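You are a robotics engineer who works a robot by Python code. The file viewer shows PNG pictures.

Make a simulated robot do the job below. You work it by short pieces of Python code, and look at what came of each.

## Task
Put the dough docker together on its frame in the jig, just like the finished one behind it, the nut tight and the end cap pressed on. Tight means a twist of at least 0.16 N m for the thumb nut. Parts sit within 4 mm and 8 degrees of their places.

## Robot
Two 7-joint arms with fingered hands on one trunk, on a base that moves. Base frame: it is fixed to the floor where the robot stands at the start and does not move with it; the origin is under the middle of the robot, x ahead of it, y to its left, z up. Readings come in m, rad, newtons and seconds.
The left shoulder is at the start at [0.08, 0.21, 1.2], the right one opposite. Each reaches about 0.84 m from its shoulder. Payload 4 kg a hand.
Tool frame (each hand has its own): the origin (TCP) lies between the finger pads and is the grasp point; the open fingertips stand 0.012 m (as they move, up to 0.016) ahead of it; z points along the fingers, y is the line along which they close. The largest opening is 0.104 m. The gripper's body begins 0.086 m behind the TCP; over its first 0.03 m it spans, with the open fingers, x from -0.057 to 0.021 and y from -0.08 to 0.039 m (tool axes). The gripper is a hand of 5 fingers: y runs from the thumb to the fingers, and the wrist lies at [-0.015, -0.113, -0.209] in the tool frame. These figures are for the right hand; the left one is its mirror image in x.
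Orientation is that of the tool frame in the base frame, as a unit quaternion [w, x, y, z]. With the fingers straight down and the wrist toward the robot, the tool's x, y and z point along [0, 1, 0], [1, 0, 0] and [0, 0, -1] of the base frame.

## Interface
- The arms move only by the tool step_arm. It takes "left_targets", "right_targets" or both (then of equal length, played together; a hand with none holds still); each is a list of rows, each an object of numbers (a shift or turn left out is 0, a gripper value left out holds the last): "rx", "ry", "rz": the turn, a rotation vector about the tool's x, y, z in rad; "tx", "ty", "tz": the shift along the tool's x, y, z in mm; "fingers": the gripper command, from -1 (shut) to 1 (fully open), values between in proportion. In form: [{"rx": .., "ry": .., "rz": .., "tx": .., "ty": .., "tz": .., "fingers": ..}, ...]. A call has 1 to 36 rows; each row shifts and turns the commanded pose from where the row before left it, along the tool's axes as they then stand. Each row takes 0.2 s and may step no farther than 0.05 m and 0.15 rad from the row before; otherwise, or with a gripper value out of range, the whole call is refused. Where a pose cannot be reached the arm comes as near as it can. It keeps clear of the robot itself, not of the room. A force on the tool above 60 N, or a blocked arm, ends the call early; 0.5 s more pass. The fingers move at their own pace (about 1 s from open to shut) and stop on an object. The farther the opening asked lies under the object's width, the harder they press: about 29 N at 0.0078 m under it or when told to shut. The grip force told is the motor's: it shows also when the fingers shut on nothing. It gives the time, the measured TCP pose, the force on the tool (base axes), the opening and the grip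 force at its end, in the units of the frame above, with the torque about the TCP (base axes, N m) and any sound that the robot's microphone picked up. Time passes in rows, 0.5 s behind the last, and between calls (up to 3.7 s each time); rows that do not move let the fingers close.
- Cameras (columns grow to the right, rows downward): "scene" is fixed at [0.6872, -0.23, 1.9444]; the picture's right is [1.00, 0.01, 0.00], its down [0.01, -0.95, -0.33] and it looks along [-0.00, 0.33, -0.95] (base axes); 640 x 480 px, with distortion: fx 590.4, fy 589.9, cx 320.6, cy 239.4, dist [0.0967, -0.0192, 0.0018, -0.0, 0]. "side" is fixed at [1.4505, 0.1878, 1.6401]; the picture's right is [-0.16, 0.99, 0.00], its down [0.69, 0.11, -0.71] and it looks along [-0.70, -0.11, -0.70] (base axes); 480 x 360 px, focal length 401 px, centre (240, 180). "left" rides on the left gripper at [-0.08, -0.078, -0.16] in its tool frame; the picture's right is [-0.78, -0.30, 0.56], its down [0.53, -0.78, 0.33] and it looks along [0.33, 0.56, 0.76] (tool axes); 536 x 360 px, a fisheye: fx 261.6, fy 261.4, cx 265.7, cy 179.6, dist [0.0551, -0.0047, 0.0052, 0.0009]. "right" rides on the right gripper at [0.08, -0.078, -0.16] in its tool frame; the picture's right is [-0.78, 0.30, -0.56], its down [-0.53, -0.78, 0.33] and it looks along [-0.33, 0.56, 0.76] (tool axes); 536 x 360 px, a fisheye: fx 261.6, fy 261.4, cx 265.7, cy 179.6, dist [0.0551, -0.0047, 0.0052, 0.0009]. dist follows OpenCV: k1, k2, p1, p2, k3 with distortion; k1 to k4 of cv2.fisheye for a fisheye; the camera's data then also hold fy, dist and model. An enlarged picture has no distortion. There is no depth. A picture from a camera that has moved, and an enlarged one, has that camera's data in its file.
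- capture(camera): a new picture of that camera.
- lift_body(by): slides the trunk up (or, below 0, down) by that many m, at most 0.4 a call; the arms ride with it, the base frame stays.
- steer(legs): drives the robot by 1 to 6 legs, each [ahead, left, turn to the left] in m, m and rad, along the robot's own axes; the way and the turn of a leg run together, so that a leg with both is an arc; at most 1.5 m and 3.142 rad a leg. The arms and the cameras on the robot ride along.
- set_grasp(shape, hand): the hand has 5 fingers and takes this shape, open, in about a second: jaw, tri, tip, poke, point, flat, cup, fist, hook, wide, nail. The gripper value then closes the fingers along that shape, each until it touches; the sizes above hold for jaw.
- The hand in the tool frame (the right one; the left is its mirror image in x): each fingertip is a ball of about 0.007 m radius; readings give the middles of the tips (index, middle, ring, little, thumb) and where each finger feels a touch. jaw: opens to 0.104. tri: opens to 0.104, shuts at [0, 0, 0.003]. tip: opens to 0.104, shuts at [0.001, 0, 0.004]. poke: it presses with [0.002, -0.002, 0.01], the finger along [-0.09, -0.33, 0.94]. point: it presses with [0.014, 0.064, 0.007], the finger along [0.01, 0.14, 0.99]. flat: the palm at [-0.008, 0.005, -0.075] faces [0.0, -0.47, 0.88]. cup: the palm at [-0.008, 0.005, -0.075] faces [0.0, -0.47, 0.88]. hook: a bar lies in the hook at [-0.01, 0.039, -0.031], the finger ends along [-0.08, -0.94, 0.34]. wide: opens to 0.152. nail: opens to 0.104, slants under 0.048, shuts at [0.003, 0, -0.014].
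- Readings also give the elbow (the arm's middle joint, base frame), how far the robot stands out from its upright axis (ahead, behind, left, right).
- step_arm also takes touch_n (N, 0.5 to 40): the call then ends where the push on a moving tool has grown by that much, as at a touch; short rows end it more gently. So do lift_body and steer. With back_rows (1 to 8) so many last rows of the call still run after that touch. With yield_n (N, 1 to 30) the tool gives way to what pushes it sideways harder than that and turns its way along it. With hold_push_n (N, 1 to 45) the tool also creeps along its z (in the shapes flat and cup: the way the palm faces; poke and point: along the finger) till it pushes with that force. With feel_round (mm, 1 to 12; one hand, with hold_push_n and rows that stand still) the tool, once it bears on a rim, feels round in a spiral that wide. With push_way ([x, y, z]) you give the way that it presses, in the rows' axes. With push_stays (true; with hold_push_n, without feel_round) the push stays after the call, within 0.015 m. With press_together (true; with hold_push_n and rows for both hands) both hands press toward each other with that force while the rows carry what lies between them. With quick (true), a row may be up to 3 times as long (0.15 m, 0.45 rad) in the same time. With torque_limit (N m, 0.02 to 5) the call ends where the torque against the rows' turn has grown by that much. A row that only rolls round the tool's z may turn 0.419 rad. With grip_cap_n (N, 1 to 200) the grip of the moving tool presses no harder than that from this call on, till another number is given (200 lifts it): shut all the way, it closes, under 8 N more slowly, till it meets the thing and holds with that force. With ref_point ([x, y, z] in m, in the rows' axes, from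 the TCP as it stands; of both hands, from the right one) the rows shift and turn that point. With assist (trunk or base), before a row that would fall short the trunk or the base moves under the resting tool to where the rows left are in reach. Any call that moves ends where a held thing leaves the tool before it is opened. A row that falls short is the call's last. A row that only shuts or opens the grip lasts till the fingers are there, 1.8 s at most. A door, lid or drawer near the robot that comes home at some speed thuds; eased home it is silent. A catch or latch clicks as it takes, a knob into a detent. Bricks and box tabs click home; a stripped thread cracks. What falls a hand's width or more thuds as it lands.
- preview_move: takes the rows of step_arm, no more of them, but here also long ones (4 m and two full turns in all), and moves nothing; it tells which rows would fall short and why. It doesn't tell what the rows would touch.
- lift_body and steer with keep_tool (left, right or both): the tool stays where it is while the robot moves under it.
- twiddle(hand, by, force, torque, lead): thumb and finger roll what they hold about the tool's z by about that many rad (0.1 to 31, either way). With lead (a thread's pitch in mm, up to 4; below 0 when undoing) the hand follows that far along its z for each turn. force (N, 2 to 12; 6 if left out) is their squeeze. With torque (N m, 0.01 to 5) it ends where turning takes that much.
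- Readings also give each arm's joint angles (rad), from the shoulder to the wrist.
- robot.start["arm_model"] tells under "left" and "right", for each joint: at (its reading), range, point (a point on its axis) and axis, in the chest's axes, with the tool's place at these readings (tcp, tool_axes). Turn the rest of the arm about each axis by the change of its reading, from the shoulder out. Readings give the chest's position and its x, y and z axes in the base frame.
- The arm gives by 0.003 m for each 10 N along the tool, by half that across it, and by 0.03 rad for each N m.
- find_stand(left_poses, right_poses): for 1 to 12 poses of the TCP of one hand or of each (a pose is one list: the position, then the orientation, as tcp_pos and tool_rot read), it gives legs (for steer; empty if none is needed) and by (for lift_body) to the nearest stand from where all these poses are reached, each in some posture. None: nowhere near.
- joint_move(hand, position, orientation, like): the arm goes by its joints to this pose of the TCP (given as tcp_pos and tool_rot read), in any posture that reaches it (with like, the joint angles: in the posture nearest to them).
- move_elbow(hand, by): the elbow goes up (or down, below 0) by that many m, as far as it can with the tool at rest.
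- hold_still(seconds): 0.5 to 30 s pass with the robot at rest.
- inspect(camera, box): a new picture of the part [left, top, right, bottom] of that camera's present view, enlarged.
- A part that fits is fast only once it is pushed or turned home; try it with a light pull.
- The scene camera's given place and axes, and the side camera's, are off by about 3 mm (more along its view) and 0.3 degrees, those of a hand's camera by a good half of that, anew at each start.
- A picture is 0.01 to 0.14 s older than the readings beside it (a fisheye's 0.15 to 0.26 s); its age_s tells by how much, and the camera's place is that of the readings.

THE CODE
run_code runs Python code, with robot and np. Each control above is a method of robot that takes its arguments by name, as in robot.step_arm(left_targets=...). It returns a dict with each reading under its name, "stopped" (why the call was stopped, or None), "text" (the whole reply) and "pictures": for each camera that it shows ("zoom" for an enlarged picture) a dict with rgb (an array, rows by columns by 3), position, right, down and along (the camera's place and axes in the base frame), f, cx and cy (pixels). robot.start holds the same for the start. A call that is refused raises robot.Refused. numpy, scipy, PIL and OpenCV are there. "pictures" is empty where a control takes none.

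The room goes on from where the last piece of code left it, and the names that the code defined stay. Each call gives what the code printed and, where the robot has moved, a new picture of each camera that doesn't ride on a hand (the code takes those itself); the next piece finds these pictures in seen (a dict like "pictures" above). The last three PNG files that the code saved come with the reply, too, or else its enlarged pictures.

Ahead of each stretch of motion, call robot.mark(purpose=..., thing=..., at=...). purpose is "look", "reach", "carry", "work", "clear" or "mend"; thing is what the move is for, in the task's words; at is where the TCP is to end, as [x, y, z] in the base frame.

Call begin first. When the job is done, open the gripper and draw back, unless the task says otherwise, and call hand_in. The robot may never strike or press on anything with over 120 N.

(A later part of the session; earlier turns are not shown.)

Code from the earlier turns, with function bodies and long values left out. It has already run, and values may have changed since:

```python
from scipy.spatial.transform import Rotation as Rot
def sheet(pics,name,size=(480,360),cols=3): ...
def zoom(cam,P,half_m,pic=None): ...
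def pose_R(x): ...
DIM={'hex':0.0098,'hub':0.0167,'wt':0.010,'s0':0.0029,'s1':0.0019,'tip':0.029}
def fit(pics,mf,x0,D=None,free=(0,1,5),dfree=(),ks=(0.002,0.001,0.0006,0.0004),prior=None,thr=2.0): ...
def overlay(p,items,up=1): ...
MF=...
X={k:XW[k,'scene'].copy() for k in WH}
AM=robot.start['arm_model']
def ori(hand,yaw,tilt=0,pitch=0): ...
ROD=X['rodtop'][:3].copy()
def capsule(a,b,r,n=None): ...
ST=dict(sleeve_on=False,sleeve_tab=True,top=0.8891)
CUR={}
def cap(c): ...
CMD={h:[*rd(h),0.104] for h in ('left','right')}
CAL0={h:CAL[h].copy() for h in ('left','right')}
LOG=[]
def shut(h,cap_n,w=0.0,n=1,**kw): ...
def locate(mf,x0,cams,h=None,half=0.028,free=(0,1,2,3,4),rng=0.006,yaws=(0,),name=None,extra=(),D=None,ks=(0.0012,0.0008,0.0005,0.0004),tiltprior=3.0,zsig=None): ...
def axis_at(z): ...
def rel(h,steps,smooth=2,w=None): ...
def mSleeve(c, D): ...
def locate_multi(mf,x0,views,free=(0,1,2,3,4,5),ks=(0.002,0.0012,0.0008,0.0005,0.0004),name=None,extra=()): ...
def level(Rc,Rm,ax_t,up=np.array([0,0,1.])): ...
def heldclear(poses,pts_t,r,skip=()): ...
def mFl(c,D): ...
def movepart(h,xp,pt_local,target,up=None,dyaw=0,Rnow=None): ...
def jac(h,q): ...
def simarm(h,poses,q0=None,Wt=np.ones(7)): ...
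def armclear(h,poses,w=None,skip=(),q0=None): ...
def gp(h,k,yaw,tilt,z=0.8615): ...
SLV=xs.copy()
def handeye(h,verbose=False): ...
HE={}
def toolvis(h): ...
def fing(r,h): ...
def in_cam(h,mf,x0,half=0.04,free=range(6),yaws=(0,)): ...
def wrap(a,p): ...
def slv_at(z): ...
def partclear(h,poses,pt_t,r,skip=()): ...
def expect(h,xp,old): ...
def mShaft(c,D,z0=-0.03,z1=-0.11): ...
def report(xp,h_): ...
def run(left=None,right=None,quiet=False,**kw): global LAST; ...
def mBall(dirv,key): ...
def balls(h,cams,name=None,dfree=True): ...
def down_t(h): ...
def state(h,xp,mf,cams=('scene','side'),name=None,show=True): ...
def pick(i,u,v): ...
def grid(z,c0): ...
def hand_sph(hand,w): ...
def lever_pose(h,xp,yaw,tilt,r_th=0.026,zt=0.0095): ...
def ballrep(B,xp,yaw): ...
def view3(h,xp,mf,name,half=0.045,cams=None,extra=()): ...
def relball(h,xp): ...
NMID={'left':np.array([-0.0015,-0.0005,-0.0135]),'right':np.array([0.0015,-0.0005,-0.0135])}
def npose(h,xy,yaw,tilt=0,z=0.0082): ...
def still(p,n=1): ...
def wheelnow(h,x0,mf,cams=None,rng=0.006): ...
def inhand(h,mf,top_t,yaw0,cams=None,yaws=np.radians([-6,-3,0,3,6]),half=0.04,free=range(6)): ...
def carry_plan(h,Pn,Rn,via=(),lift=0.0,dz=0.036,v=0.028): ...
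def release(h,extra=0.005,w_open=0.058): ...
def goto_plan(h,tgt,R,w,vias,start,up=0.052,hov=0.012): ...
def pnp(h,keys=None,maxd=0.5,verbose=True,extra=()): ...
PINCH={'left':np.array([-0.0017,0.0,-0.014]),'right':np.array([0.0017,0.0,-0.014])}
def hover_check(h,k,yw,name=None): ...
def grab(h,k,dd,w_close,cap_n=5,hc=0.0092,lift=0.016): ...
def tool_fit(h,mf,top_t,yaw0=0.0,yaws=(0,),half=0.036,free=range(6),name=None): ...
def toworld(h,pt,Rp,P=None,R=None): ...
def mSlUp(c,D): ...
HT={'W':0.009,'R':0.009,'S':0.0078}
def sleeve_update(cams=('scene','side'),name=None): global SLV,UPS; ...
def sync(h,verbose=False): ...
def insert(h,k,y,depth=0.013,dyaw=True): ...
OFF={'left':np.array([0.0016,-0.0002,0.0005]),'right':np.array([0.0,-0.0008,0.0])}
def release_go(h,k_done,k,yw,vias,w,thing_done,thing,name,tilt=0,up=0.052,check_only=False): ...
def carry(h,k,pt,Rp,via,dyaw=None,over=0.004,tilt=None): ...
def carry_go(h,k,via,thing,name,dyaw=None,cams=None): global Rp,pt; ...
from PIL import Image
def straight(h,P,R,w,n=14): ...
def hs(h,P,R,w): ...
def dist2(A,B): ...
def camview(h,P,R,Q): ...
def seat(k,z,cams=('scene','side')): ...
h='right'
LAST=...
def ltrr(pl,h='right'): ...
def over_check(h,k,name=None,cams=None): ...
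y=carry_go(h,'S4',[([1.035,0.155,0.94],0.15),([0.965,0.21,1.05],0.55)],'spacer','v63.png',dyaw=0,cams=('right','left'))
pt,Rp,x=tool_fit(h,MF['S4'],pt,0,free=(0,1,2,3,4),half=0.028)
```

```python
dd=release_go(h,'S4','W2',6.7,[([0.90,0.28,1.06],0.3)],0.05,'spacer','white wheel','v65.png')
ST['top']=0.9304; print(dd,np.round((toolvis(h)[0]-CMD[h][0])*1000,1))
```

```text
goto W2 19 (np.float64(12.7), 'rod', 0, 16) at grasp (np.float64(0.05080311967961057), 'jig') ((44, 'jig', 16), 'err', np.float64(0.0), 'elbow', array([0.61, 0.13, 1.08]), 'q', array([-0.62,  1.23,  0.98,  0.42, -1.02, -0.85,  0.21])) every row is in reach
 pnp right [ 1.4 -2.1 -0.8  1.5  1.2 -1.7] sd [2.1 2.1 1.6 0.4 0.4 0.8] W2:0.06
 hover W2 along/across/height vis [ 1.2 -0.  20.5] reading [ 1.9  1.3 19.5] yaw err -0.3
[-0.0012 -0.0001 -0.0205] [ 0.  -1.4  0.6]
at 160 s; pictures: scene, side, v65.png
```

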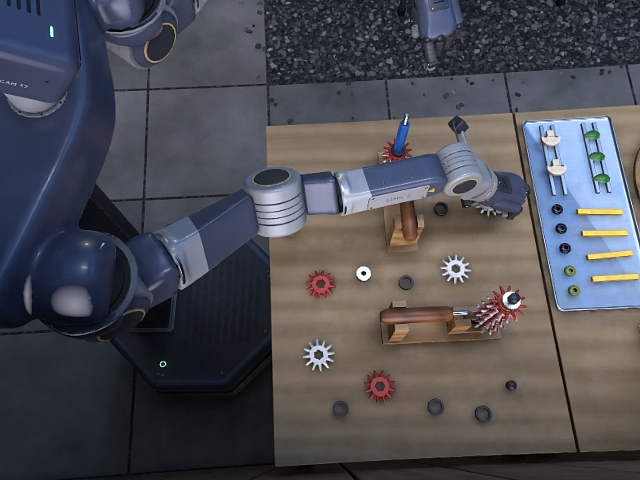

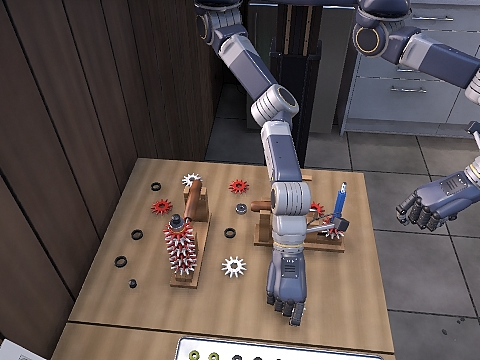

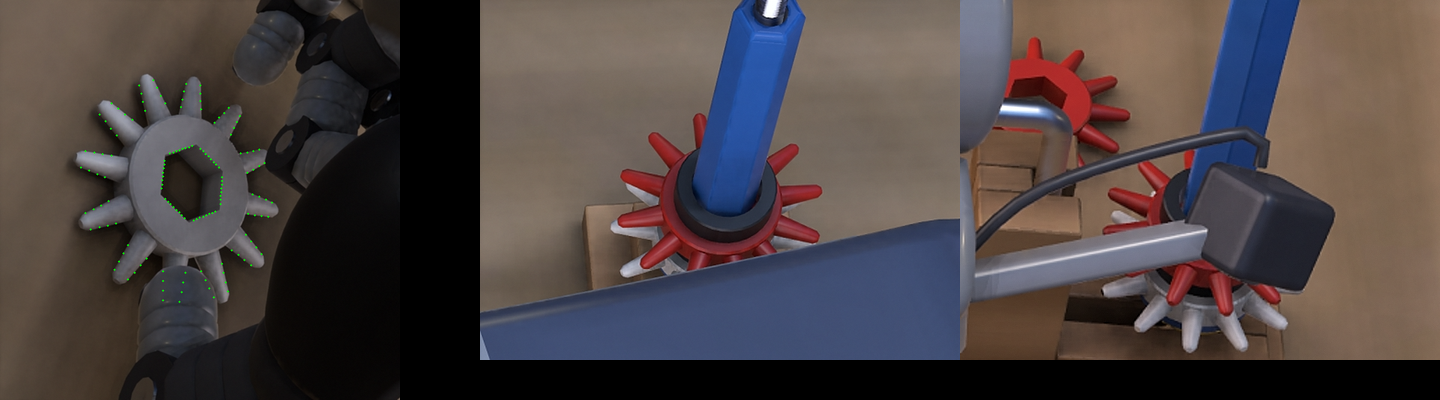

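```python
r=grab(h,'W2',dd,0.026,hc=0.0075)
pt,Rp,x=tool_fit(h,MF['W2'],[0.002,0.0005,-0.015],X['W2'][5],yaws=np.radians([-4,0,4]),name='v66.png')
sleeve_update()
for dy in (0,):
    pl,Pn,ok=carry(h,'W2',pt,Rp,[([1.005,0.232,0.94],0.15),([0.95,0.26,1.05],0.6)],15); print(ok,ltrr(pl),np.round(Pn,4))
```

```text
pressed 0 [0.1, 0.8, 3.4] [1.0165, 0.2263, 0.8448] [[4.0, 29.0, -6.0], [-3.0, -28.0, -5.0]]
  shut 0 0.042 5.7 [[1.6, 27.2, -13.8], [2.0, -28.5, -14.7]]
  lifted 0.0415 4.8 [[1.6, 27.2, -13.8], [2.0, -28.5, -14.7]] [[-0.0, 25.0, -10.0], [2.0, -25.0, -10.0]]
  in hand: top [  1.5   2.6 -14.6] axis [ 0.001  0.013 -1.   ] [(95, 144, 0.063)]
  sleeve top [ 0.35 -0.47] yaw 52.8 tilt [0.35 0.06] [(83, 84, 0.043), (48, 84, 0.068)] rod [ 0.05 -0.14] [(24, 24, 0.033), (19, 24, 0.084)]
  carry 23 turn 32.3 yaw there 39 (np.float64(25.4), 'rod', 14, 15) (18.6, 'rod', 14) ((46, 'jig', 0), 'err', np.float64(0.0), 'elbow', array([0.49, 0.23, 1.09]), 'q', array([-1.18,  1.27,  0.98,  1.35, -0.73, -1.5 , -0.56])) every row is in reach
True 71 [0.8317 0.3024 1.0228]
at 164 s; pictures: scene, side, v66.png
```

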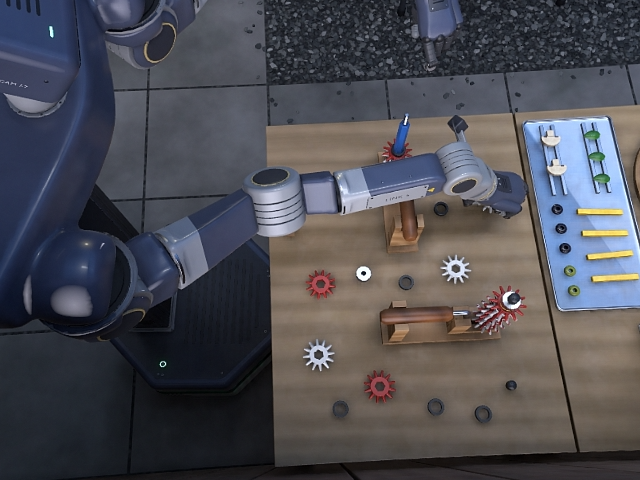

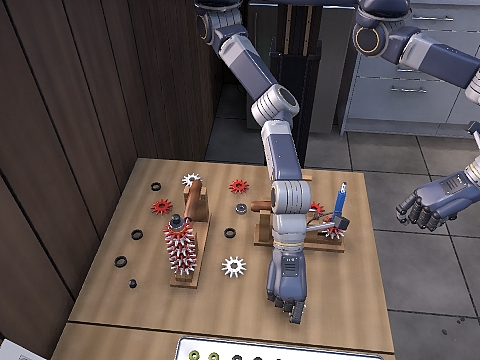

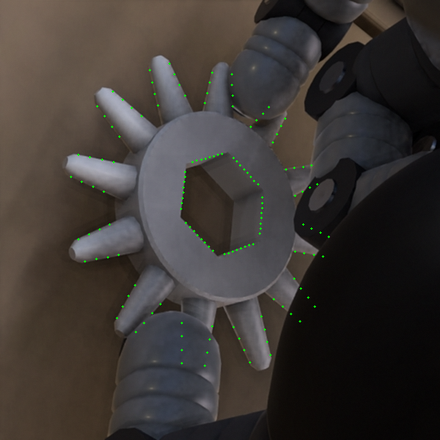

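```python
y=carry_go(h,'W2',[([1.005,0.232,0.94],0.15),([0.95,0.26,1.05],0.6)],'white wheel','v67.png',dyaw=15,cams=('right','left'))
```

```text
carry 23 turn 32.3 yaw there 39 (np.float64(25.4), 'rod', 14, 15) (18.6, 'rod', 14) ((46, 'jig', 0), 'err', np.float64(0.0), 'elbow', array([0.49, 0.23, 1.09]), 'q', array([-1.18,  1.27,  0.98,  1.35, -0.73, -1.5 , -0.56])) every row is in reach
  there 0.0416 5.1 [0.0, -0.5, 0.4]
 pnp right [ 0.9 -1.6 -1.3  0.8  1.3 -1.8] sd [0.5 0.4 0.3 0.1 0.2 0.1] rodflat:0.02 R2:0.05 W3:0.05
 pnp left [-0.  -0.7  3.5 -0.8  0.5  1.1] sd [0.4 0.4 0.3 0.2 0.2 0.1] rodflat:0.03 R2:0.05 S2:0.07 wa2:0.08
  in hand: top [  1.7   2.4 -15.1] axis [-0.     0.012 -1.   ] [(104, 144, 0.045)]
 bottom off axis mm [ 0.37 -1.71] over sleeve top 4.6 over collar 140.8 yaw err -0.0 tilt [-0.6  0.6]
  stereo [(99, 144, 0.081), (86, 144, 0.084)] bottom off axis mm [ 1.24 -1.77] over sleeve top 3.5 over collar 139.7 yaw err -0.0 tilt [-0.6  0.6]
  vis-cmd [-0.5 -2.6  1. ]
at 169 s; pictures: scene, side, v67.png
```

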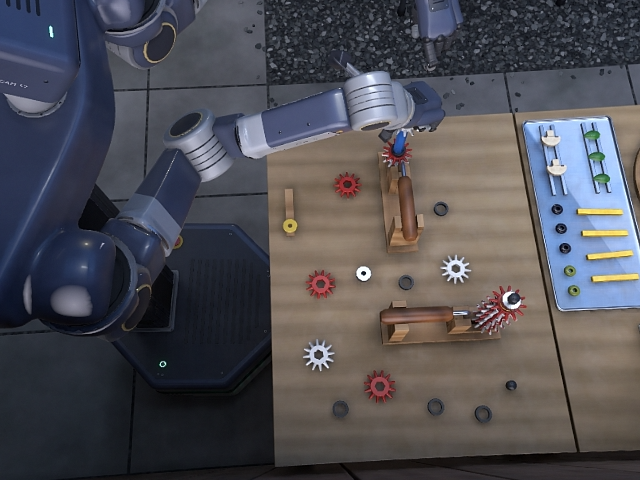

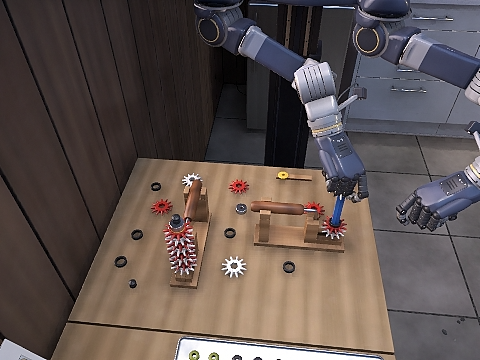

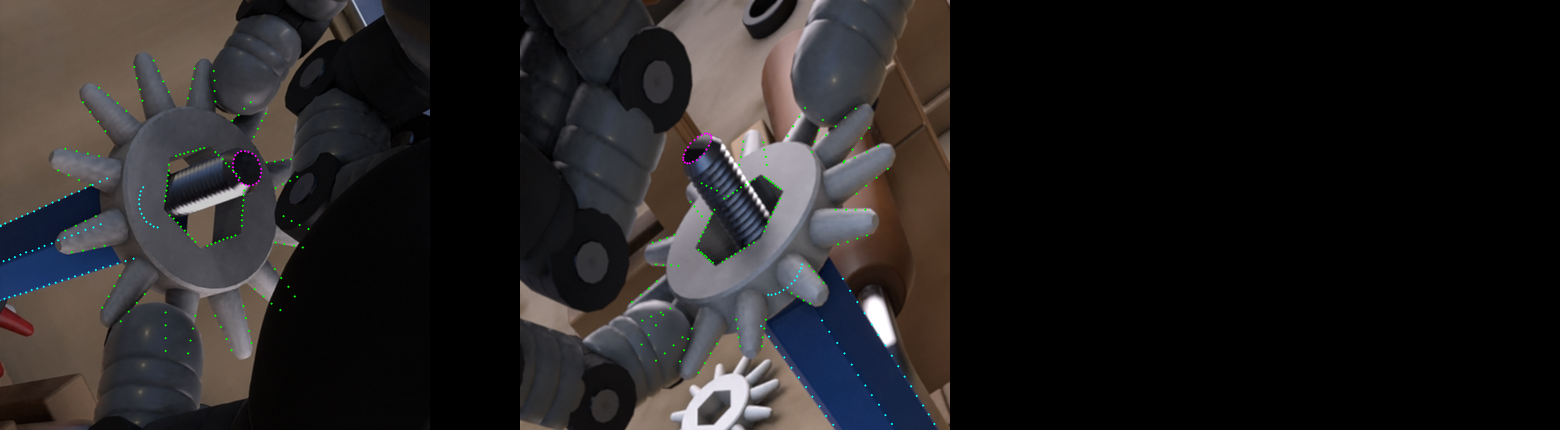

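```python
r=insert(h,'W2',y)
cap('left'); cap('right'); sheet([zoom(c,SLV[:3],0.035,CUR[c]) for c in ('right','left')],'v68.png',size=(520,430),cols=2)
handeye('right',True)
OFF['right']=np.array([-0.0005,-0.0018,0.0008])
for yw in (70,75,80):
    dd=release_go(h,'W2','S2',yw,[([0.885,0.262,1.065],0.5)],0.038,'white wheel','spacer','v65.png',check_only=True)
```

```text
inserted None [-0.1, -0.1, -0.3] 0.0416 5.3
right [-1.32 -2.12  0.14  4.88 -1.44  0.79  1.54  0.05  0.91  1.45 -2.73 -1.26]
[[ 0.3  0.3 -0.2  0.7 -1.1  0.9]
 [-0.3 -0.  -0.1  0.1 -0.7  1. ]
 [ 0.1 -0.2  0.3 -1.8  0.5 -2.4]]
  goto S2 18 (np.float64(19.7), 'jig', 12, 15) at grasp (np.float64(0.01183273362853729), 'jig') ((40, 'jig', 15), 'err', np.float64(0.0), 'elbow', array([0.6 , 0.14, 1.06]), 'q', array([-0.66,  1.16,  1.15,  0.8 , -0.36, -1.39, -1.34])) every row is in reach
  goto S2 19 (np.float64(24.3), 'jig', 13, 16) at grasp (np.float64(0.0170175444031974), 'jig') ((42, 'jig', 16), 'err', np.float64(0.0), 'elbow', array([0.61, 0.13, 1.06]), 'q', array([-0.62,  1.18,  1.14,  0.74, -0.36, -1.42, -1.41])) every row is in reach
  goto S2 19 (np.float64(25.0), 'rod', 0, 16) at grasp (np.float64(0.016637575657240635), 'jig') ((43, 'jig', 16), 'err', np.float64(0.0), 'elbow', array([0.62, 0.12, 1.07]), 'q', array([-0.57,  1.2 ,  1.13,  0.66, -0.36, -1.44, -1.47])) every row is in reach
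at 171 s; pictures: scene, side, v68.png
```

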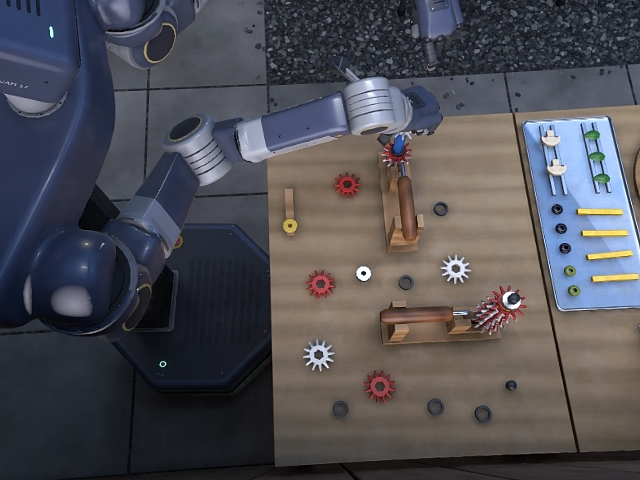

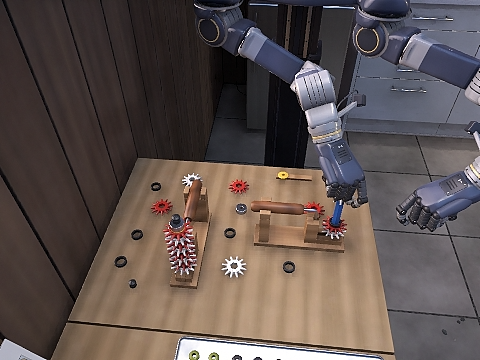

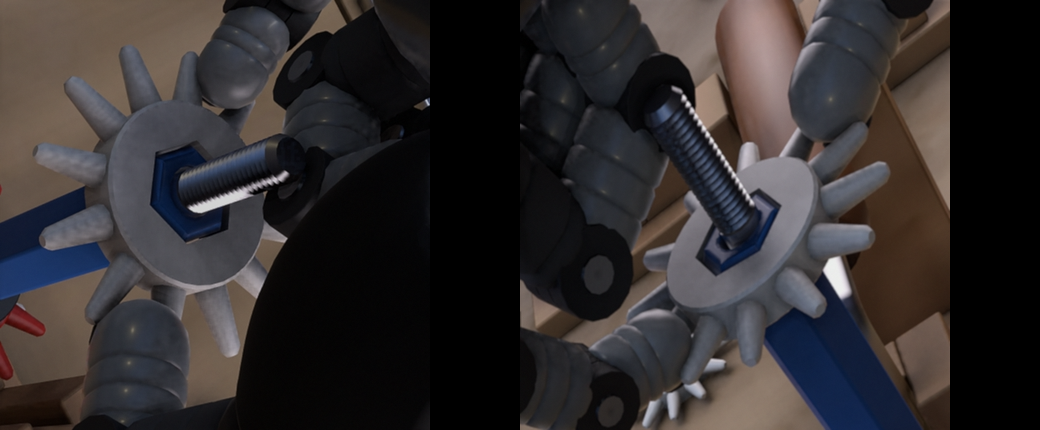

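```python
pt,Rp,x=tool_fit(h,MF['W2'],[0.0017,0.001,-0.015],SLV[5],yaws=np.radians([-4,0,4]),name='v68.png')
print(np.round(np.array(LAST['right_fingertips'])[[0,4]]*1000,1))
for l in LOG:
    if l['h']=='right':
        Rt=l['Rc'].T@HE[h][1]; Pt=l['C']-Rt@HE[h][0]; print(round(l['t']),np.round(l['rd'][0],3),np.round((Pt-l['rd'][0])*1000,1),np.round(Rot.from_matrix(Rt@l['rd'][1].T).as_rotvec()*1000,1),np.round(l['cal']*1000,1),np.round(l['sd'],1))
print(CAL0, np.round(HE['left'][0]*1000,2), np.round(HE['right'][0]*1000,2))
sync(h,True)
```

```text
in hand: top [  0.6   0.2 -14.7] axis [ 0.     0.016 -1.   ] [(102, 144, 0.045)]
[[  1.6  27.2 -13.8]
 [  2.  -28.5 -14.7]]
12 [ 0.965 -0.114  1.015] [1.4 0.2 0.5] [ 2.1 -3.8 -0.3] [ 1.  -1.6 -1.4  0.1  2.1 -2.6] [0.4 0.5 0.2 0.1 0.1 0.1]
30 [ 0.966 -0.109  0.975] [ 0.9 -0.   0.6] [ 1.5 -3.5 -0.3] [ 1.4 -4.1 -1.9  0.2  0.9 -2.4] [0.5 0.6 0.2 0.2 0.1 0.1]
36 [0.831 0.305 1.184] [3.  0.4 1.9] [ 0.8  0.5 -2.2] [ 2.3  0.2 -1.4 -0.1  0.8 -0.8] [2.6 2.5 1.9 1.4 1.4 1.5]
140 [1.056 0.135 0.885] [2.4 1.5 1.1] [ 0.5 -0.  -0.4] [ 0.1 -1.3 -0.9  2.7  0.1 -0.3] [1.6 1.1 1.3 0.2 0.4 0.1]
142 [1.058 0.138 0.856] [0.5 1.2 3.6] [ 3.6 -0.1 -0.1] [ 1.8 -1.6 -1.4  1.9  0.9 -1.7] [1.6 1.  1.2 0.2 0.3 0.1]
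152 [0.83  0.302 1.023] [ 1.9 -0.4  1.2] [ 0.2 -0.9 -1.5] [ 1.  -2.   0.   0.6  1.6 -1.6] [1.4 1.6 0.7 0.3 0.2 0.7]
160 [1.018 0.226 0.857] [1.7 0.  1.3] [-0.3 -3.9 -2.6] [ 1.4 -2.1 -0.8  1.5  1.2 -1.7] [2.1 2.1 1.6 0.4 0.4 0.8]
169 [0.83  0.302 1.023] [ 1.7 -0.1  1.2] [-0.4 -2.2 -3.7] [ 0.9 -1.6 -1.3  0.8  1.3 -1.8] [0.5 0.4 0.3 0.1 0.2 0.1]
{'left': array([ 0.0007,  0.    ,  0.0027, -0.0004,  0.0003,  0.0011]), 'right': array([ 0.0015, -0.0018, -0.0012,  0.0002,  0.0011, -0.002 ])} [ -79.54  -77.47 -160.12] [  78.68  -80.12 -159.86]
  sync right meas-cmd [0.1 0.5 0.1] [-0.1  4.5  2.3]
at 171 s; pictures: scene, side, v68.png
```

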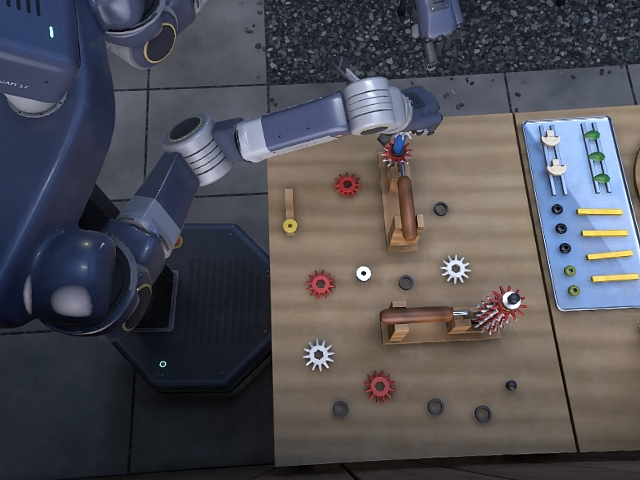

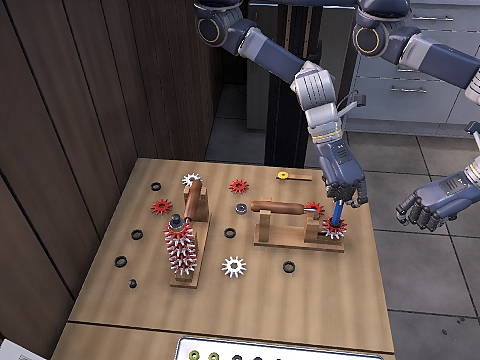

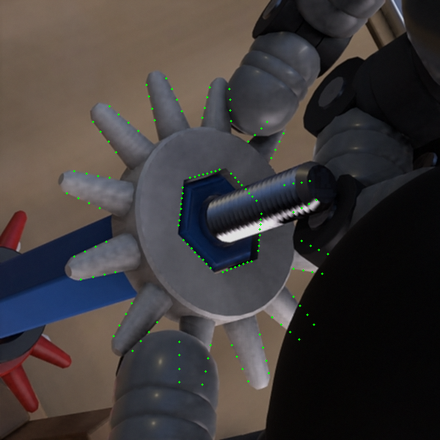

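```python
OFF['right']=np.array([0.0014,-0.0005,0.001]); PINCH['right']=np.array([0.0008,0,-0.014]); NMID['right']=np.array([0.0008,-0.0005,-0.0135])
CAL0['right']=np.array([1.1,-1.8,-1.2,0.6,1.3,-1.9])*1e-3
dd=release_go(h,'W2','S2',76,[([0.885,0.262,1.065],0.5)],0.038,'white wheel','spacer','v69.png')
ST['top']=0.9394; print(dd,np.round((toolvis(h)[0]-CMD[h][0])*1000,1))
```

```text
goto S2 19 (np.float64(23.1), 'jig', 13, 16) at grasp (np.float64(0.01575406381821544), 'jig') ((42, 'jig', 16), 'err', np.float64(0.0), 'elbow', array([0.61, 0.13, 1.06]), 'q', array([-0.62,  1.17,  1.14,  0.74, -0.36, -1.43, -1.43])) every row is in reach
 pnp right [ 0.2 -1.6 -0.4 -0.1  0.1 -2.2] sd [1.6 1.8 0.7 0.4 0.3 0.2] S2:0.05 R2:0.05
 hover S2 along/across/height vis [-0.   1.4 22. ] reading [-1.1  0.7 20.5] yaw err -0.1
[ 0.0014 -0.0003 -0.022 ] [-0.2 -0.6  2.3]
at 176 s; pictures: scene, side, v69.png
```

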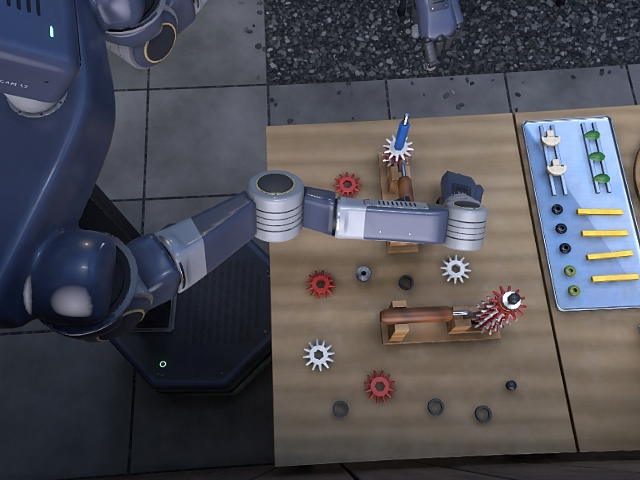

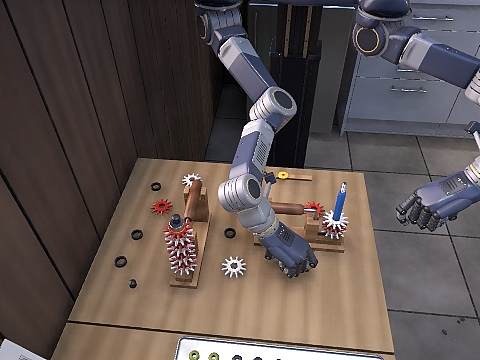

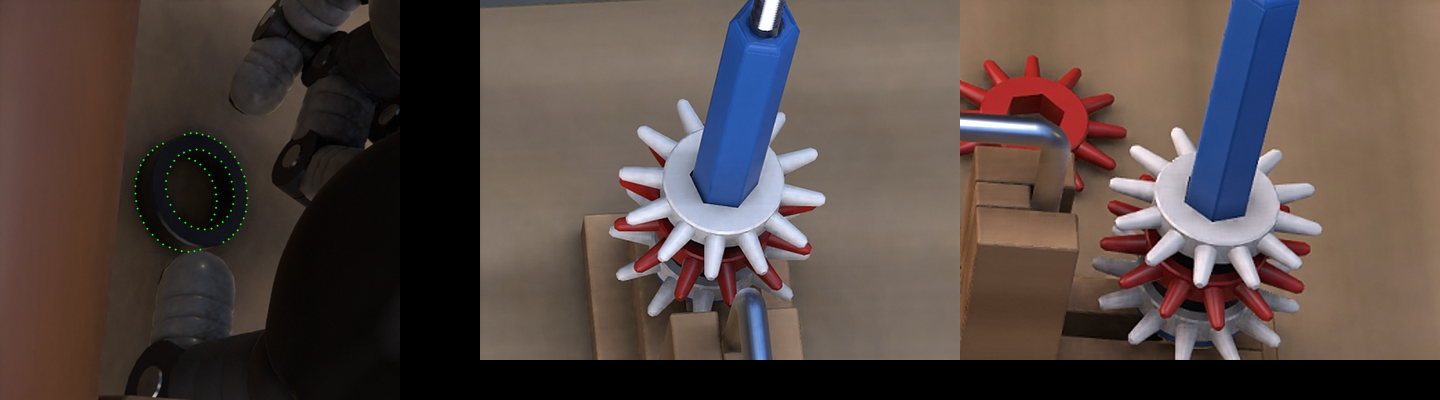

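```python
x,zs=seat('W2',0.9394)
cap('left'); C=CUR['right']['position']; print(C)
sheet([zoom('left',C-[0,0,0.02],0.06,CUR['left']),zoom('side',C-[0,0,0.02],0.07),CUR['right']],'v70.png',size=(536,420),cols=3)
```

```text
seat W2 top z 0.9393 expected 0.9394 off [-0.3  0.4] yaw 51.6 [(106, 144, 0.07), (81, 144, 0.088)]
[0.8268 0.1546 1.0181]
Traceback (most recent call last):
  File "code109", line 3, in <module>
    sheet([zoom('left',C-[0,0,0.02],0.06,CUR['left']),zoom('side',C-[0,0,0.02],0.07),CUR['right']],'v70.png',size=(536,420),cols=3)
    ~~~~~^^^^^^^^^^^^^^^^^^^^^^^^^^^^^^^^^^^^^^^^^^^^^^^^^^^^^^^^^^^^^^^^^^^^^^^^^^^^^^^^^^^^^^^^^^^^^^^^^^^^^^^^^^^^^^^^^^^^^^^^^^
  File "code8", line 14, in sheet
    im=Image.fromarray(a); s=min(size[0]/im.width,size[1]/im.height)
AttributeError: 'NoneType' object has no attribute '__array_interface__'
at 176 s; pictures: 1101_zoom.png, 1102_zoom.png, 1104_zoom.png
```

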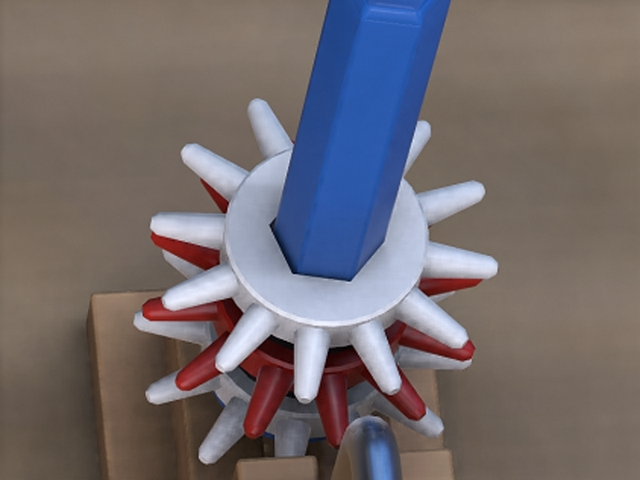

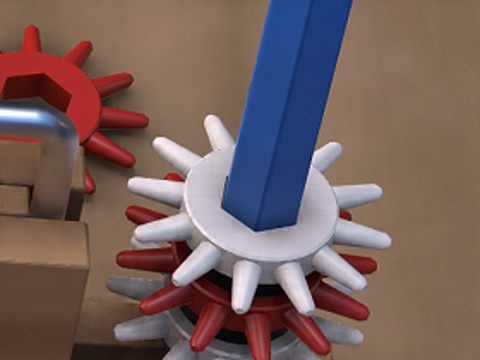

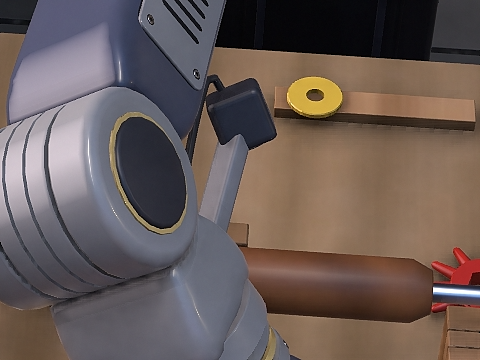

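```python
dd[2]=-0.0212
r=grab(h,'S2',dd,0.012,hc=0.006)
pt,Rp,x=tool_fit(h,MF['S2'],[0.001,0.0,-0.014],0,free=(0,1,2,3,4),half=0.028,name='v70.png')
sleeve_update()
for dy in (-5,-20,-30):
    pl,Pn,ok=carry(h,'S2',pt,Rp,[([0.921,0.214,0.95],0.0),([0.905,0.235,1.05],0.35)],dy); print(ok,ltrr(pl),np.round(Pn,4))
```

```text
pressed 0 [0.5, 0.1, 2.8] [0.9226, 0.2122, 0.8448] [[5.0, 22.0, -7.0], None]
  shut 0 0.0234 4.6 [[3.0, 17.8, -14.3], [3.3, -20.5, -14.9]]
  lifted 0.0227 5.0 [[1.8, 17.6, -13.3], [3.3, -20.5, -14.9]] [[1.0, 13.0, -12.0], [3.0, -14.0, -15.0]]
  in hand: top [  0.9  -1.7 -14.2] axis [-0.005  0.033 -0.999] [(61, 92, 0.052)]
  sleeve top [ 0.34 -0.17] yaw 50.1 tilt [ 0.53 -0.04] [(80, 84, 0.026), (49, 84, 0.079)] rod [-0.03 -0.1 ] [(24, 24, 0.033), (18, 24, 0.095)]
  carry 21 turn -5.0 yaw there 71 (np.float64(21.0), 'rod', 12, 13) (17.8, 'rod', 12) ((44, 'jig', 0), 'err', np.float64(0.0), 'elbow', array([0.54, 0.21, 1.11]), 'q', array([-1.01,  1.34,  1.02,  1.17, -0.5 , -1.69, -1.07])) every row is in reach
True 64 [0.8322 0.3065 1.0218]
  carry 21 turn -20.0 yaw there 56 (np.float64(21.6), 'rod', 12, 13) (17.8, 'rod', 12) ((44, 'jig', 0), 'err', np.float64(0.0), 'elbow', array([0.51, 0.22, 1.1 ]), 'q', array([-1.09,  1.3 ,  1.  ,  1.27, -0.59, -1.59, -0.84])) every row is in reach
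True 64 [0.8325 0.3059 1.0218]
  carry 22 turn -30.0 yaw there 46 (np.float64(20.9), 'rod', 13, 14) (17.8, 'rod', 13) ((44, 'jig', 0), 'err', np.float64(0.0), 'elbow', array([0.5 , 0.22, 1.09]), 'q', array([-1.14,  1.28,  0.98,  1.31, -0.66, -1.53, -0.67])) every row is in reach
True 67 [0.8326 0.3055 1.0218]
at 180 s; pictures: scene, side, v70.png
```

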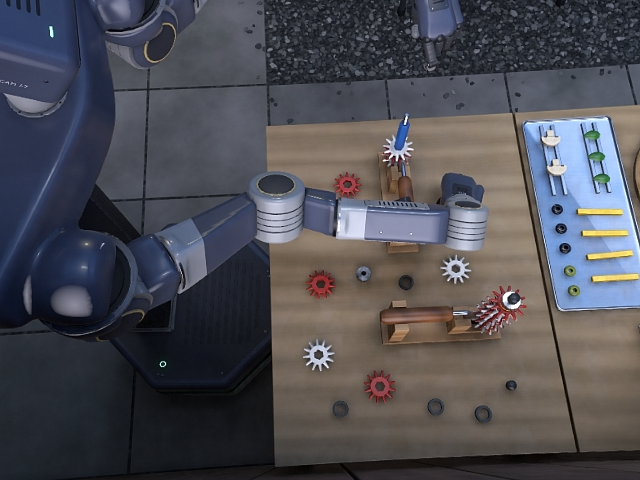

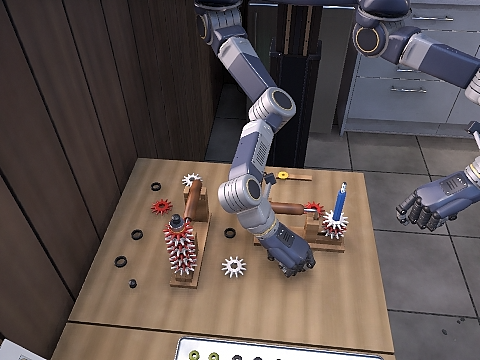

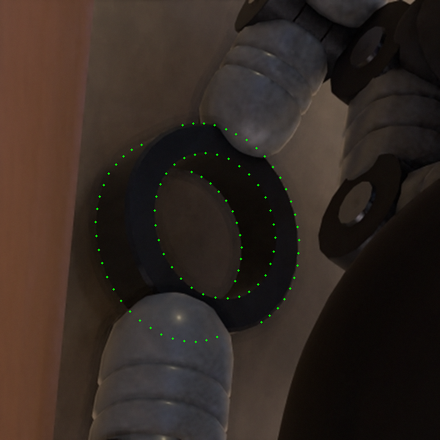

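```python
def off_of(k,y):
    b=y[:3]+pose_R(y)@[0,0,-HT[k[0]]]; return np.linalg.norm((b-slv_at(b[2]))[:2]), b[2]-SLV[2]
y=carry_go(h,'S2',[([0.921,0.214,0.95],0.0),([0.905,0.235,1.05],0.35)],'spacer','v71.png',dyaw=-30,cams=('right','left'))
o,ov=off_of('S2',y); print(o,ov)
if o<0.0025 and 0.002<ov<0.007:
    r=insert(h,'S2',y)
    cap('left'); cap('right'); sheet([zoom(c,SLV[:3],0.03,CUR[c]) for c in ('right','left')],'v72.png',size=(520,430),cols=2)
    for yw in (47,17):
        dd=release_go(h,'S2','R2',yw,[([0.785,0.28,1.05],0.4)],0.05,'spacer','red wheel','v65.png',check_only=True)
```

```text
carry 22 turn -30.0 yaw there 46 (np.float64(20.9), 'rod', 13, 14) (17.8, 'rod', 13) ((44, 'jig', 0), 'err', np.float64(0.0), 'elbow', array([0.5 , 0.22, 1.09]), 'q', array([-1.14,  1.28,  0.98,  1.31, -0.66, -1.53, -0.67])) every row is in reach
  there 0.0218 5.2 [0.1, 0.6, 0.6]
 pnp right [ 1.1 -3.2 -1.1  1.7  2.4 -1.4] sd [1.3 1.8 0.6 0.4 0.2 0.6] rodflat:0.01 R2:0.04
 pnp left [-0.2 -0.2  3.6 -0.7  0.6  1. ] sd [0.7 1.  0.4 0.3 0.3 0.3] rodflat:0.03 R2:0.06 wa2:0.06
  in hand: top [  0.8  -2.2 -13.6] axis [-0.022 -0.022 -1.   ] [(67, 92, 0.071)]
 bottom off axis mm [-0.86  0.3 ] over sleeve top 4.0 over collar 140.1 yaw err -20.2 tilt [ 1.8 -0.1]
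  stereo [(64, 92, 0.091), (57, 92, 0.07)] bottom off axis mm [-0.68  0.31] over sleeve top 3.7 over collar 139.9 yaw err -20.2 tilt [ 1.8 -0.1]
  vis-cmd [0.2 0.2 1.6]
0.0007504206861202964 0.003738050610589738
  inserted None [0.4, -0.3, -0.4] 0.0218 5.3
  goto R2 17 (np.float64(6.4), 'rod', 1, 14) at grasp (np.float64(0.01857213214405771), 'jig') ((127, 'jig', 14), 'err', np.float64(0.0), 'elbow', array([0.39, 0.17, 0.97]), 'q', array([-1.53,  0.79,  1.3 ,  1.69, -0.35, -1.37, -0.74])) every row is in reach
  goto R2 17 (np.float64(-1.3), 'rod', 2, 14) at grasp (np.float64(0.0128465570609224), 'jig') ((137, 'table', 14), 'err', np.float64(0.0), 'elbow', array([0.36, 0.15, 0.96]), 'q', array([-1.66,  0.74,  1.22,  1.68, -0.72, -1.24, -0.02])) every row is in reach
at 186 s; pictures: scene, side, v71.png, v72.png
```

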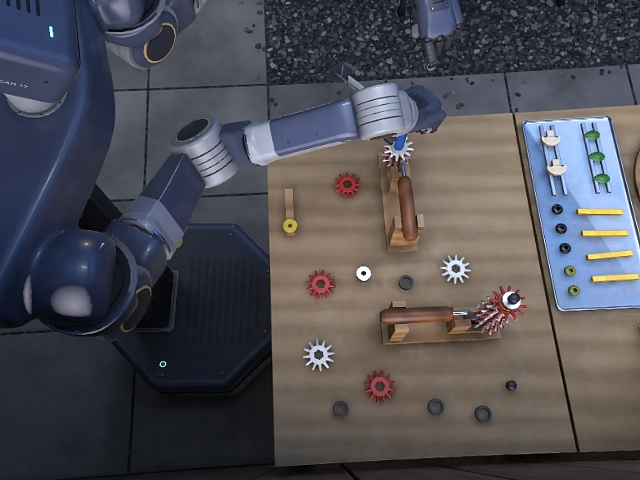

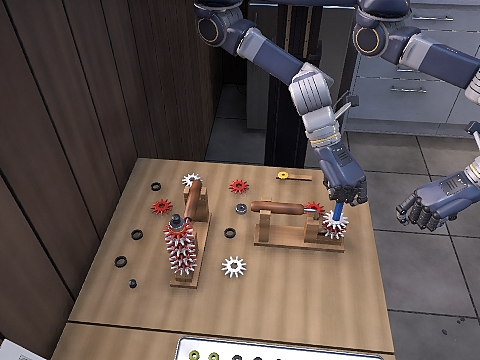

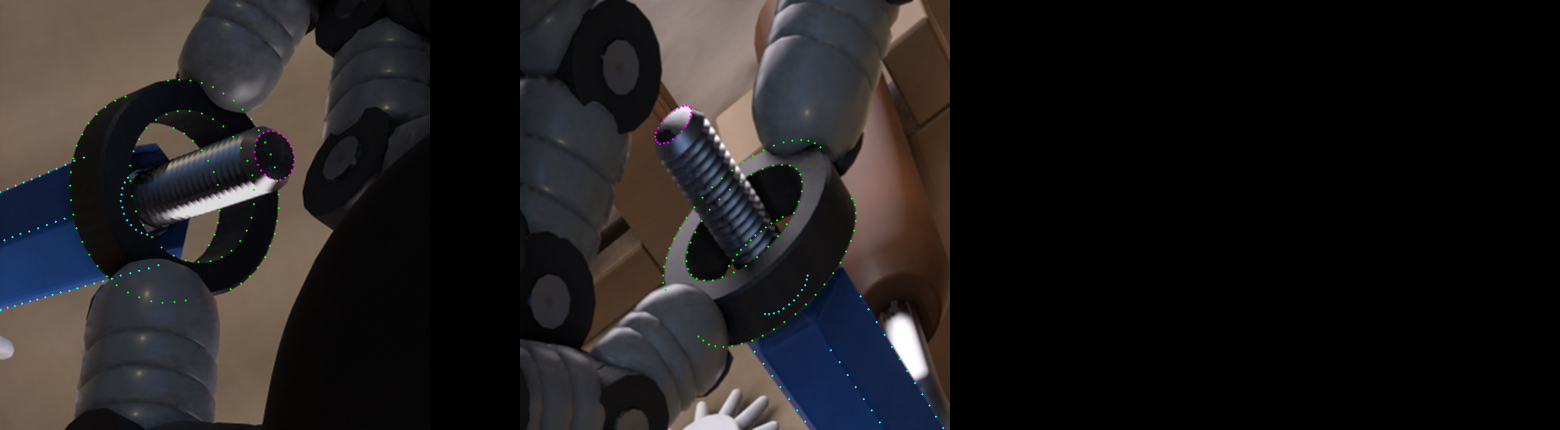

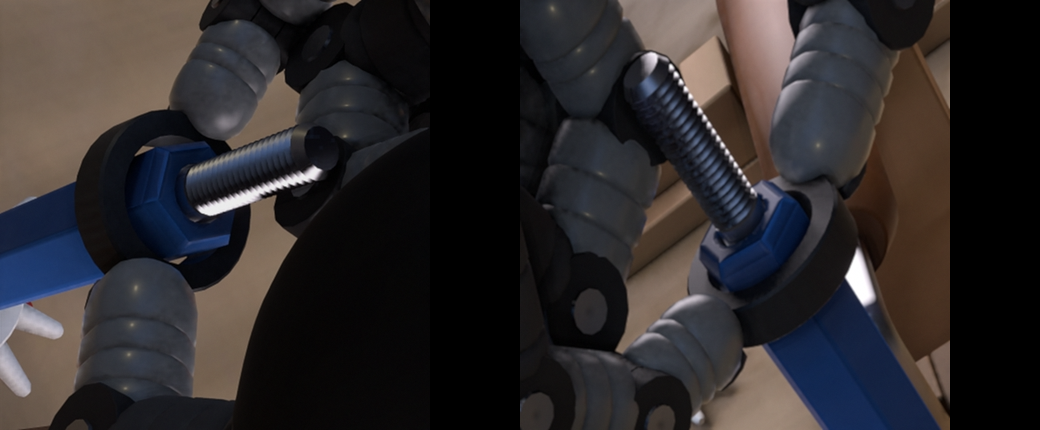

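```python
rg=np.array(AM['right']['range'])
def leg(P0,R0_,P1,R1_,n=12):
    rv=Rot.from_matrix(R1_@R0_.T).as_rotvec(); return [(P0+(P1-P0)*a,Rot.from_rotvec(rv*a).as_matrix()@R0_,0.04) for a in np.linspace(0,1,n)[1:]]
def trip(q,k,yw,ya0,ya1,dz=0):
    A=np.r_[ROD[:2],1.06]-[0,0,dz]; P,R=npose('right',X[k],yw); P=P-[0,0,dz]; U=np.r_[P[:2],1.02-dz]
    a=leg(A,ori('right',ya0),U,R)+leg(U,R,P,R,8); b=leg(P,R,U,R,8)+leg(U,R,A,ori('right',ya1))
    o=simarm('right',a+b,q); qs=np.array([t[0] for t in o]); m=np.minimum(qs-rg[:,0],rg[:,1]-qs); j=np.unravel_index(m.argmin(),m.shape)
    return o[-1][0],f"{k} yaw {yw}: margin {m.min():.2f} j{j[1]+1} err {max(t[2] for t in o)*1000:.0f} elbow {np.round(o[len(a)-1][1]+[0,0,dz],2)} q {np.round(o[len(a)-1][0],2)}"
for dz in (0,0.08):
    q=LAST['right_joint angles']; ya=46; print('trunk',dz)
    for k,yw,y1 in (('R2',47,50),('S3',-8,10),('W3',9.4,35),('S6',-20,10),('R3',6,50),('S7',-12,10),('W4',-7.4,5),('S5',-20,10),('R4',2.8,50),('nut',10,20),('cap',0,10)):
        q,t=trip(q,k,yw,ya,y1,dz); ya=y1; print('  ',t)
Image.fromarray(seen['side']['rgb']).save('v59.png')
```

```text
trunk 0
   R2 yaw 47: margin 0.26 j6 err 0 elbow [0.38 0.16 0.97] q [-1.53  0.77  1.31  1.67 -0.33 -1.34 -0.74]
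   S3 yaw -8: margin 0.38 j6 err 0 elbow [0.46 0.15 0.97] q [-1.17  0.78  1.31  1.66 -0.69 -1.17 -0.15]
   W3 yaw 9.4: margin 0.46 j6 err 0 elbow [0.55 0.15 1.01] q [-0.82  0.98  1.2   1.24 -0.6  -1.09 -0.49]
   S6 yaw -20: margin 0.39 j6 err 0 elbow [0.59 0.09 1.01] q [-0.53  0.95  1.36  1.49 -0.6  -1.13 -0.56]
   R3 yaw 6: margin 0.00 j1 err 12 elbow [0.32 0.15 0.97] q [-1.87  0.73  1.97  2.22 -0.39 -1.24 -0.49]
   S7 yaw -12: margin 0.37 j6 err 0 elbow [0.64 0.05 1.04] q [-0.28  1.09  1.28  1.09 -0.66 -1.03 -0.62]
   W4 yaw -7.4: margin 0.10 j6 err 0 elbow [0.44 0.19 1.01] q [-1.29  0.9   2.06  2.27 -0.23 -1.32 -1.01]
   S5 yaw -20: margin 0.23 j6 err 0 elbow [0.54 0.14 1.  ] q [-0.82  0.91  1.83  2.08 -0.34 -1.32 -0.99]
   R4 yaw 2.8: margin 0.16 j6 err 0 elbow [0.57 0.13 1.01] q [-0.69  0.93  1.63  1.85 -0.34 -1.44 -1.19]
   nut yaw 10: margin 0.29 j6 err 0 elbow [0.4  0.16 0.96] q [-1.47  0.74  1.59  1.95 -0.43 -1.28 -0.55]
   cap yaw 0: margin 0.51 j6 err 0 elbow [0.66 0.03 1.06] q [-0.19  1.16  1.21  0.8  -0.66 -0.98 -0.66]
trunk 0.08
   R2 yaw 47: margin 0.29 j1 err 0 elbow [0.38 0.13 1.02] q [-1.57  0.64  1.41  1.52 -0.21 -1.12 -0.74]
   S3 yaw -8: margin 0.51 j6 err 0 elbow [0.44 0.14 1.03] q [-1.21  0.68  1.45  1.51 -0.62 -0.95 -0.1 ]
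   W3 yaw 9.4: margin 0.60 j1 err 0 elbow [0.54 0.13 1.07] q [-0.79  0.88  1.27  1.08 -0.54 -0.88 -0.49]
   S6 yaw -20: margin 0.55 j6 err 0 elbow [0.57 0.08 1.06] q [-0.53  0.82  1.44  1.34 -0.49 -0.94 -0.55]
   R3 yaw 6: margin 0.00 j1 err 12 elbow [0.31 0.17 1.08] q [-1.87  0.84  2.23  2.02 -0.22 -0.93 -0.73]
   S7 yaw -12: margin 0.51 j1 err 0 elbow [0.64 0.04 1.11] q [-0.24  1.05  1.46  0.92 -0.67 -0.8  -0.7 ]
   W4 yaw -7.4: margin 0.16 j4 err 0 elbow [0.43 0.19 1.08] q [-1.37  0.85  2.3   2.06 -0.03 -1.09 -1.1 ]
   S5 yaw -20: margin 0.35 j4 err 0 elbow [0.53 0.14 1.07] q [-0.88  0.83  2.05  1.9  -0.16 -1.1  -1.06]
   R4 yaw 2.8: margin 0.37 j6 err 0 elbow [0.56 0.12 1.08] q [-0.71  0.88  1.83  1.69 -0.22 -1.23 -1.31]
   nut yaw 10: margin 0.35 j1 err 0 elbow [0.39 0.17 1.06] q [-1.52  0.79  1.88  1.78 -0.34 -0.99 -0.72]
   cap yaw 0: margin 0.51 j1 err 0 elbow [0.66 0.01 1.13] q [-0.12  1.11  1.37  0.59 -0.73 -0.75 -0.71]
at 186 s; pictures: v59.png
```

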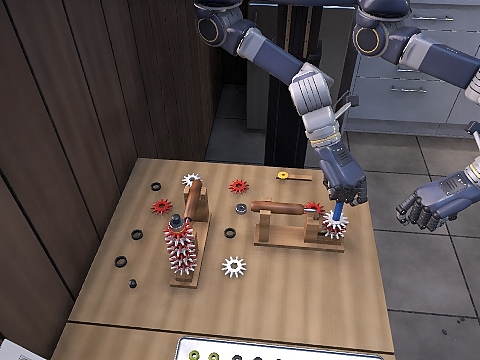

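```python
dd=release_go(h,'S2','R2',47,[([0.79,0.283,1.068],0.4),([0.745,0.265,1.01],0.8)],0.05,'spacer','red wheel','v73.png',up=0.055)
ST['top']=0.9474; print(dd,np.round((toolvis(h)[0]-CMD[h][0])*1000,1),LAST['right_elbow'],LAST['right_joint angles'],LAST['chest position'])
```

```text
goto R2 18 (np.float64(17.6), 'rod', 1, 15) at grasp (np.float64(0.01857213214405771), 'jig') ((127, 'jig', 15), 'err', np.float64(0.0), 'elbow', array([0.39, 0.17, 0.97]), 'q', array([-1.53,  0.79,  1.3 ,  1.69, -0.35, -1.37, -0.74])) every row is in reach
 pnp right [ 0.7 -2.5 -0.9  1.5  1.5 -1.8] sd [2.2 2.2 1.6 0.4 0.4 0.8] R2:0.06
 hover R2 along/across/height vis [-0.2  1.  21.1] reading [-0.   0.5 19.6] yaw err -0.1
[ 0.0009 -0.0005 -0.0211] [ 0.2 -0.3  1.4] [0.3836, 0.1631, 0.9676] [-1.543, 0.778, 1.309, 1.709, -0.347, -1.367, -0.738] [0.3176, 0.1685, 1.1882]
at 192 s; pictures: scene, side, v73.png
```

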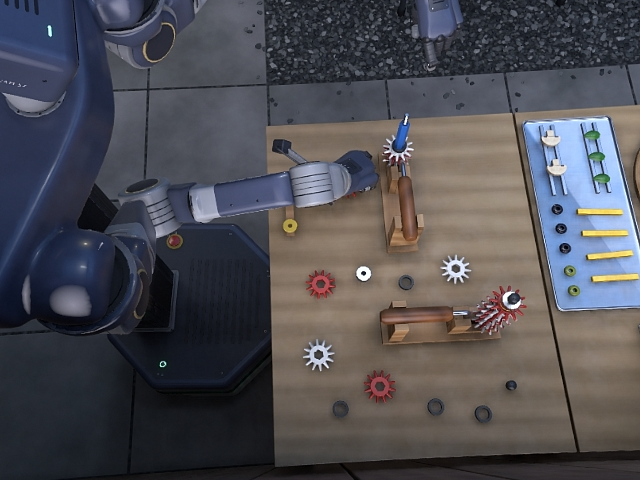

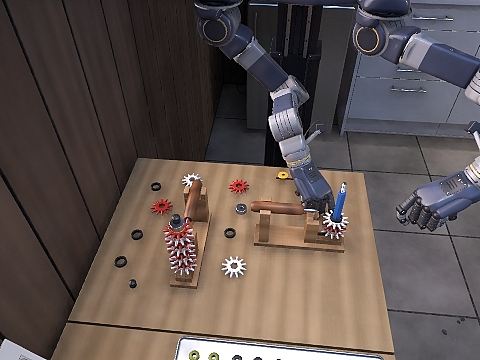

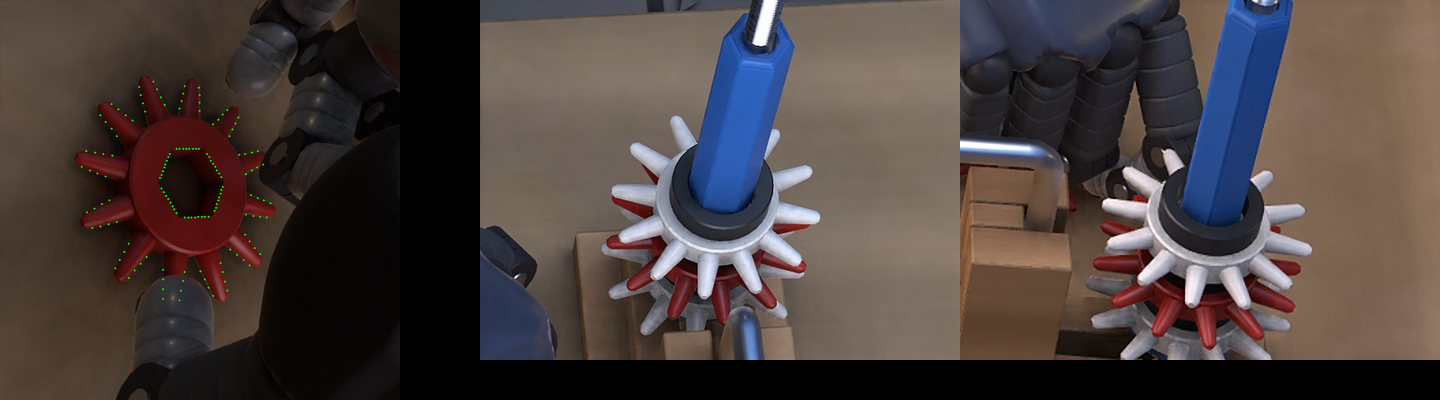

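```python
r=grab(h,'R2',dd,0.026,hc=0.0075)
pt,Rp,x=tool_fit(h,MF['R2'],[0.001,0.0,-0.0145],X['R2'][5],yaws=np.radians([-4,0,4]),name='v74.png')
sleeve_update()
pl,Pn,ok=carry(h,'R2',pt,Rp,[([0.737,0.263,0.95],0.1),([0.752,0.268,1.055],0.5)],0); print(ok,ltrr(pl),np.round(Pn,4))
```

```text
pressed 0 [0.3, -0.3, 3.1] [0.7366, 0.2615, 0.8433] [[4.0, 29.0, -5.0], [-3.0, -28.0, -6.0]]
  shut 0 0.0422 5.0 [[1.3, 27.7, -13.5], [0.7, -27.3, -15.4]]
  lifted 0.0418 5.0 [[2.1, 28.0, -13.6], [0.7, -27.3, -15.4]] [[-0.0, 26.0, -10.0], [2.0, -25.0, -10.0]]
  in hand: top [ -0.    0.1 -13.9] axis [ 0.003  0.01  -1.   ] [(96, 144, 0.072)]
  sleeve top [ 0.37 -0.17] yaw 50.4 tilt [0.36 0.05] [(81, 84, 0.032), (55, 84, 0.052)] rod [ 0.04 -0.06] [(24, 24, 0.033), (19, 24, 0.08)]
  carry 21 turn 3.7 yaw there 51 (np.float64(18.2), 'jig', 1, 13) (18.6, 'rod', 12) ((129, 'jig', 0), 'err', np.float64(0.0), 'elbow', array([0.51, 0.22, 1.09]), 'q', array([-1.11,  1.28,  0.97,  1.3 , -0.61, -1.57, -0.75])) every row is in reach
True 65 [0.8306 0.3048 1.0233]
at 196 s; pictures: scene, side, v74.png
```

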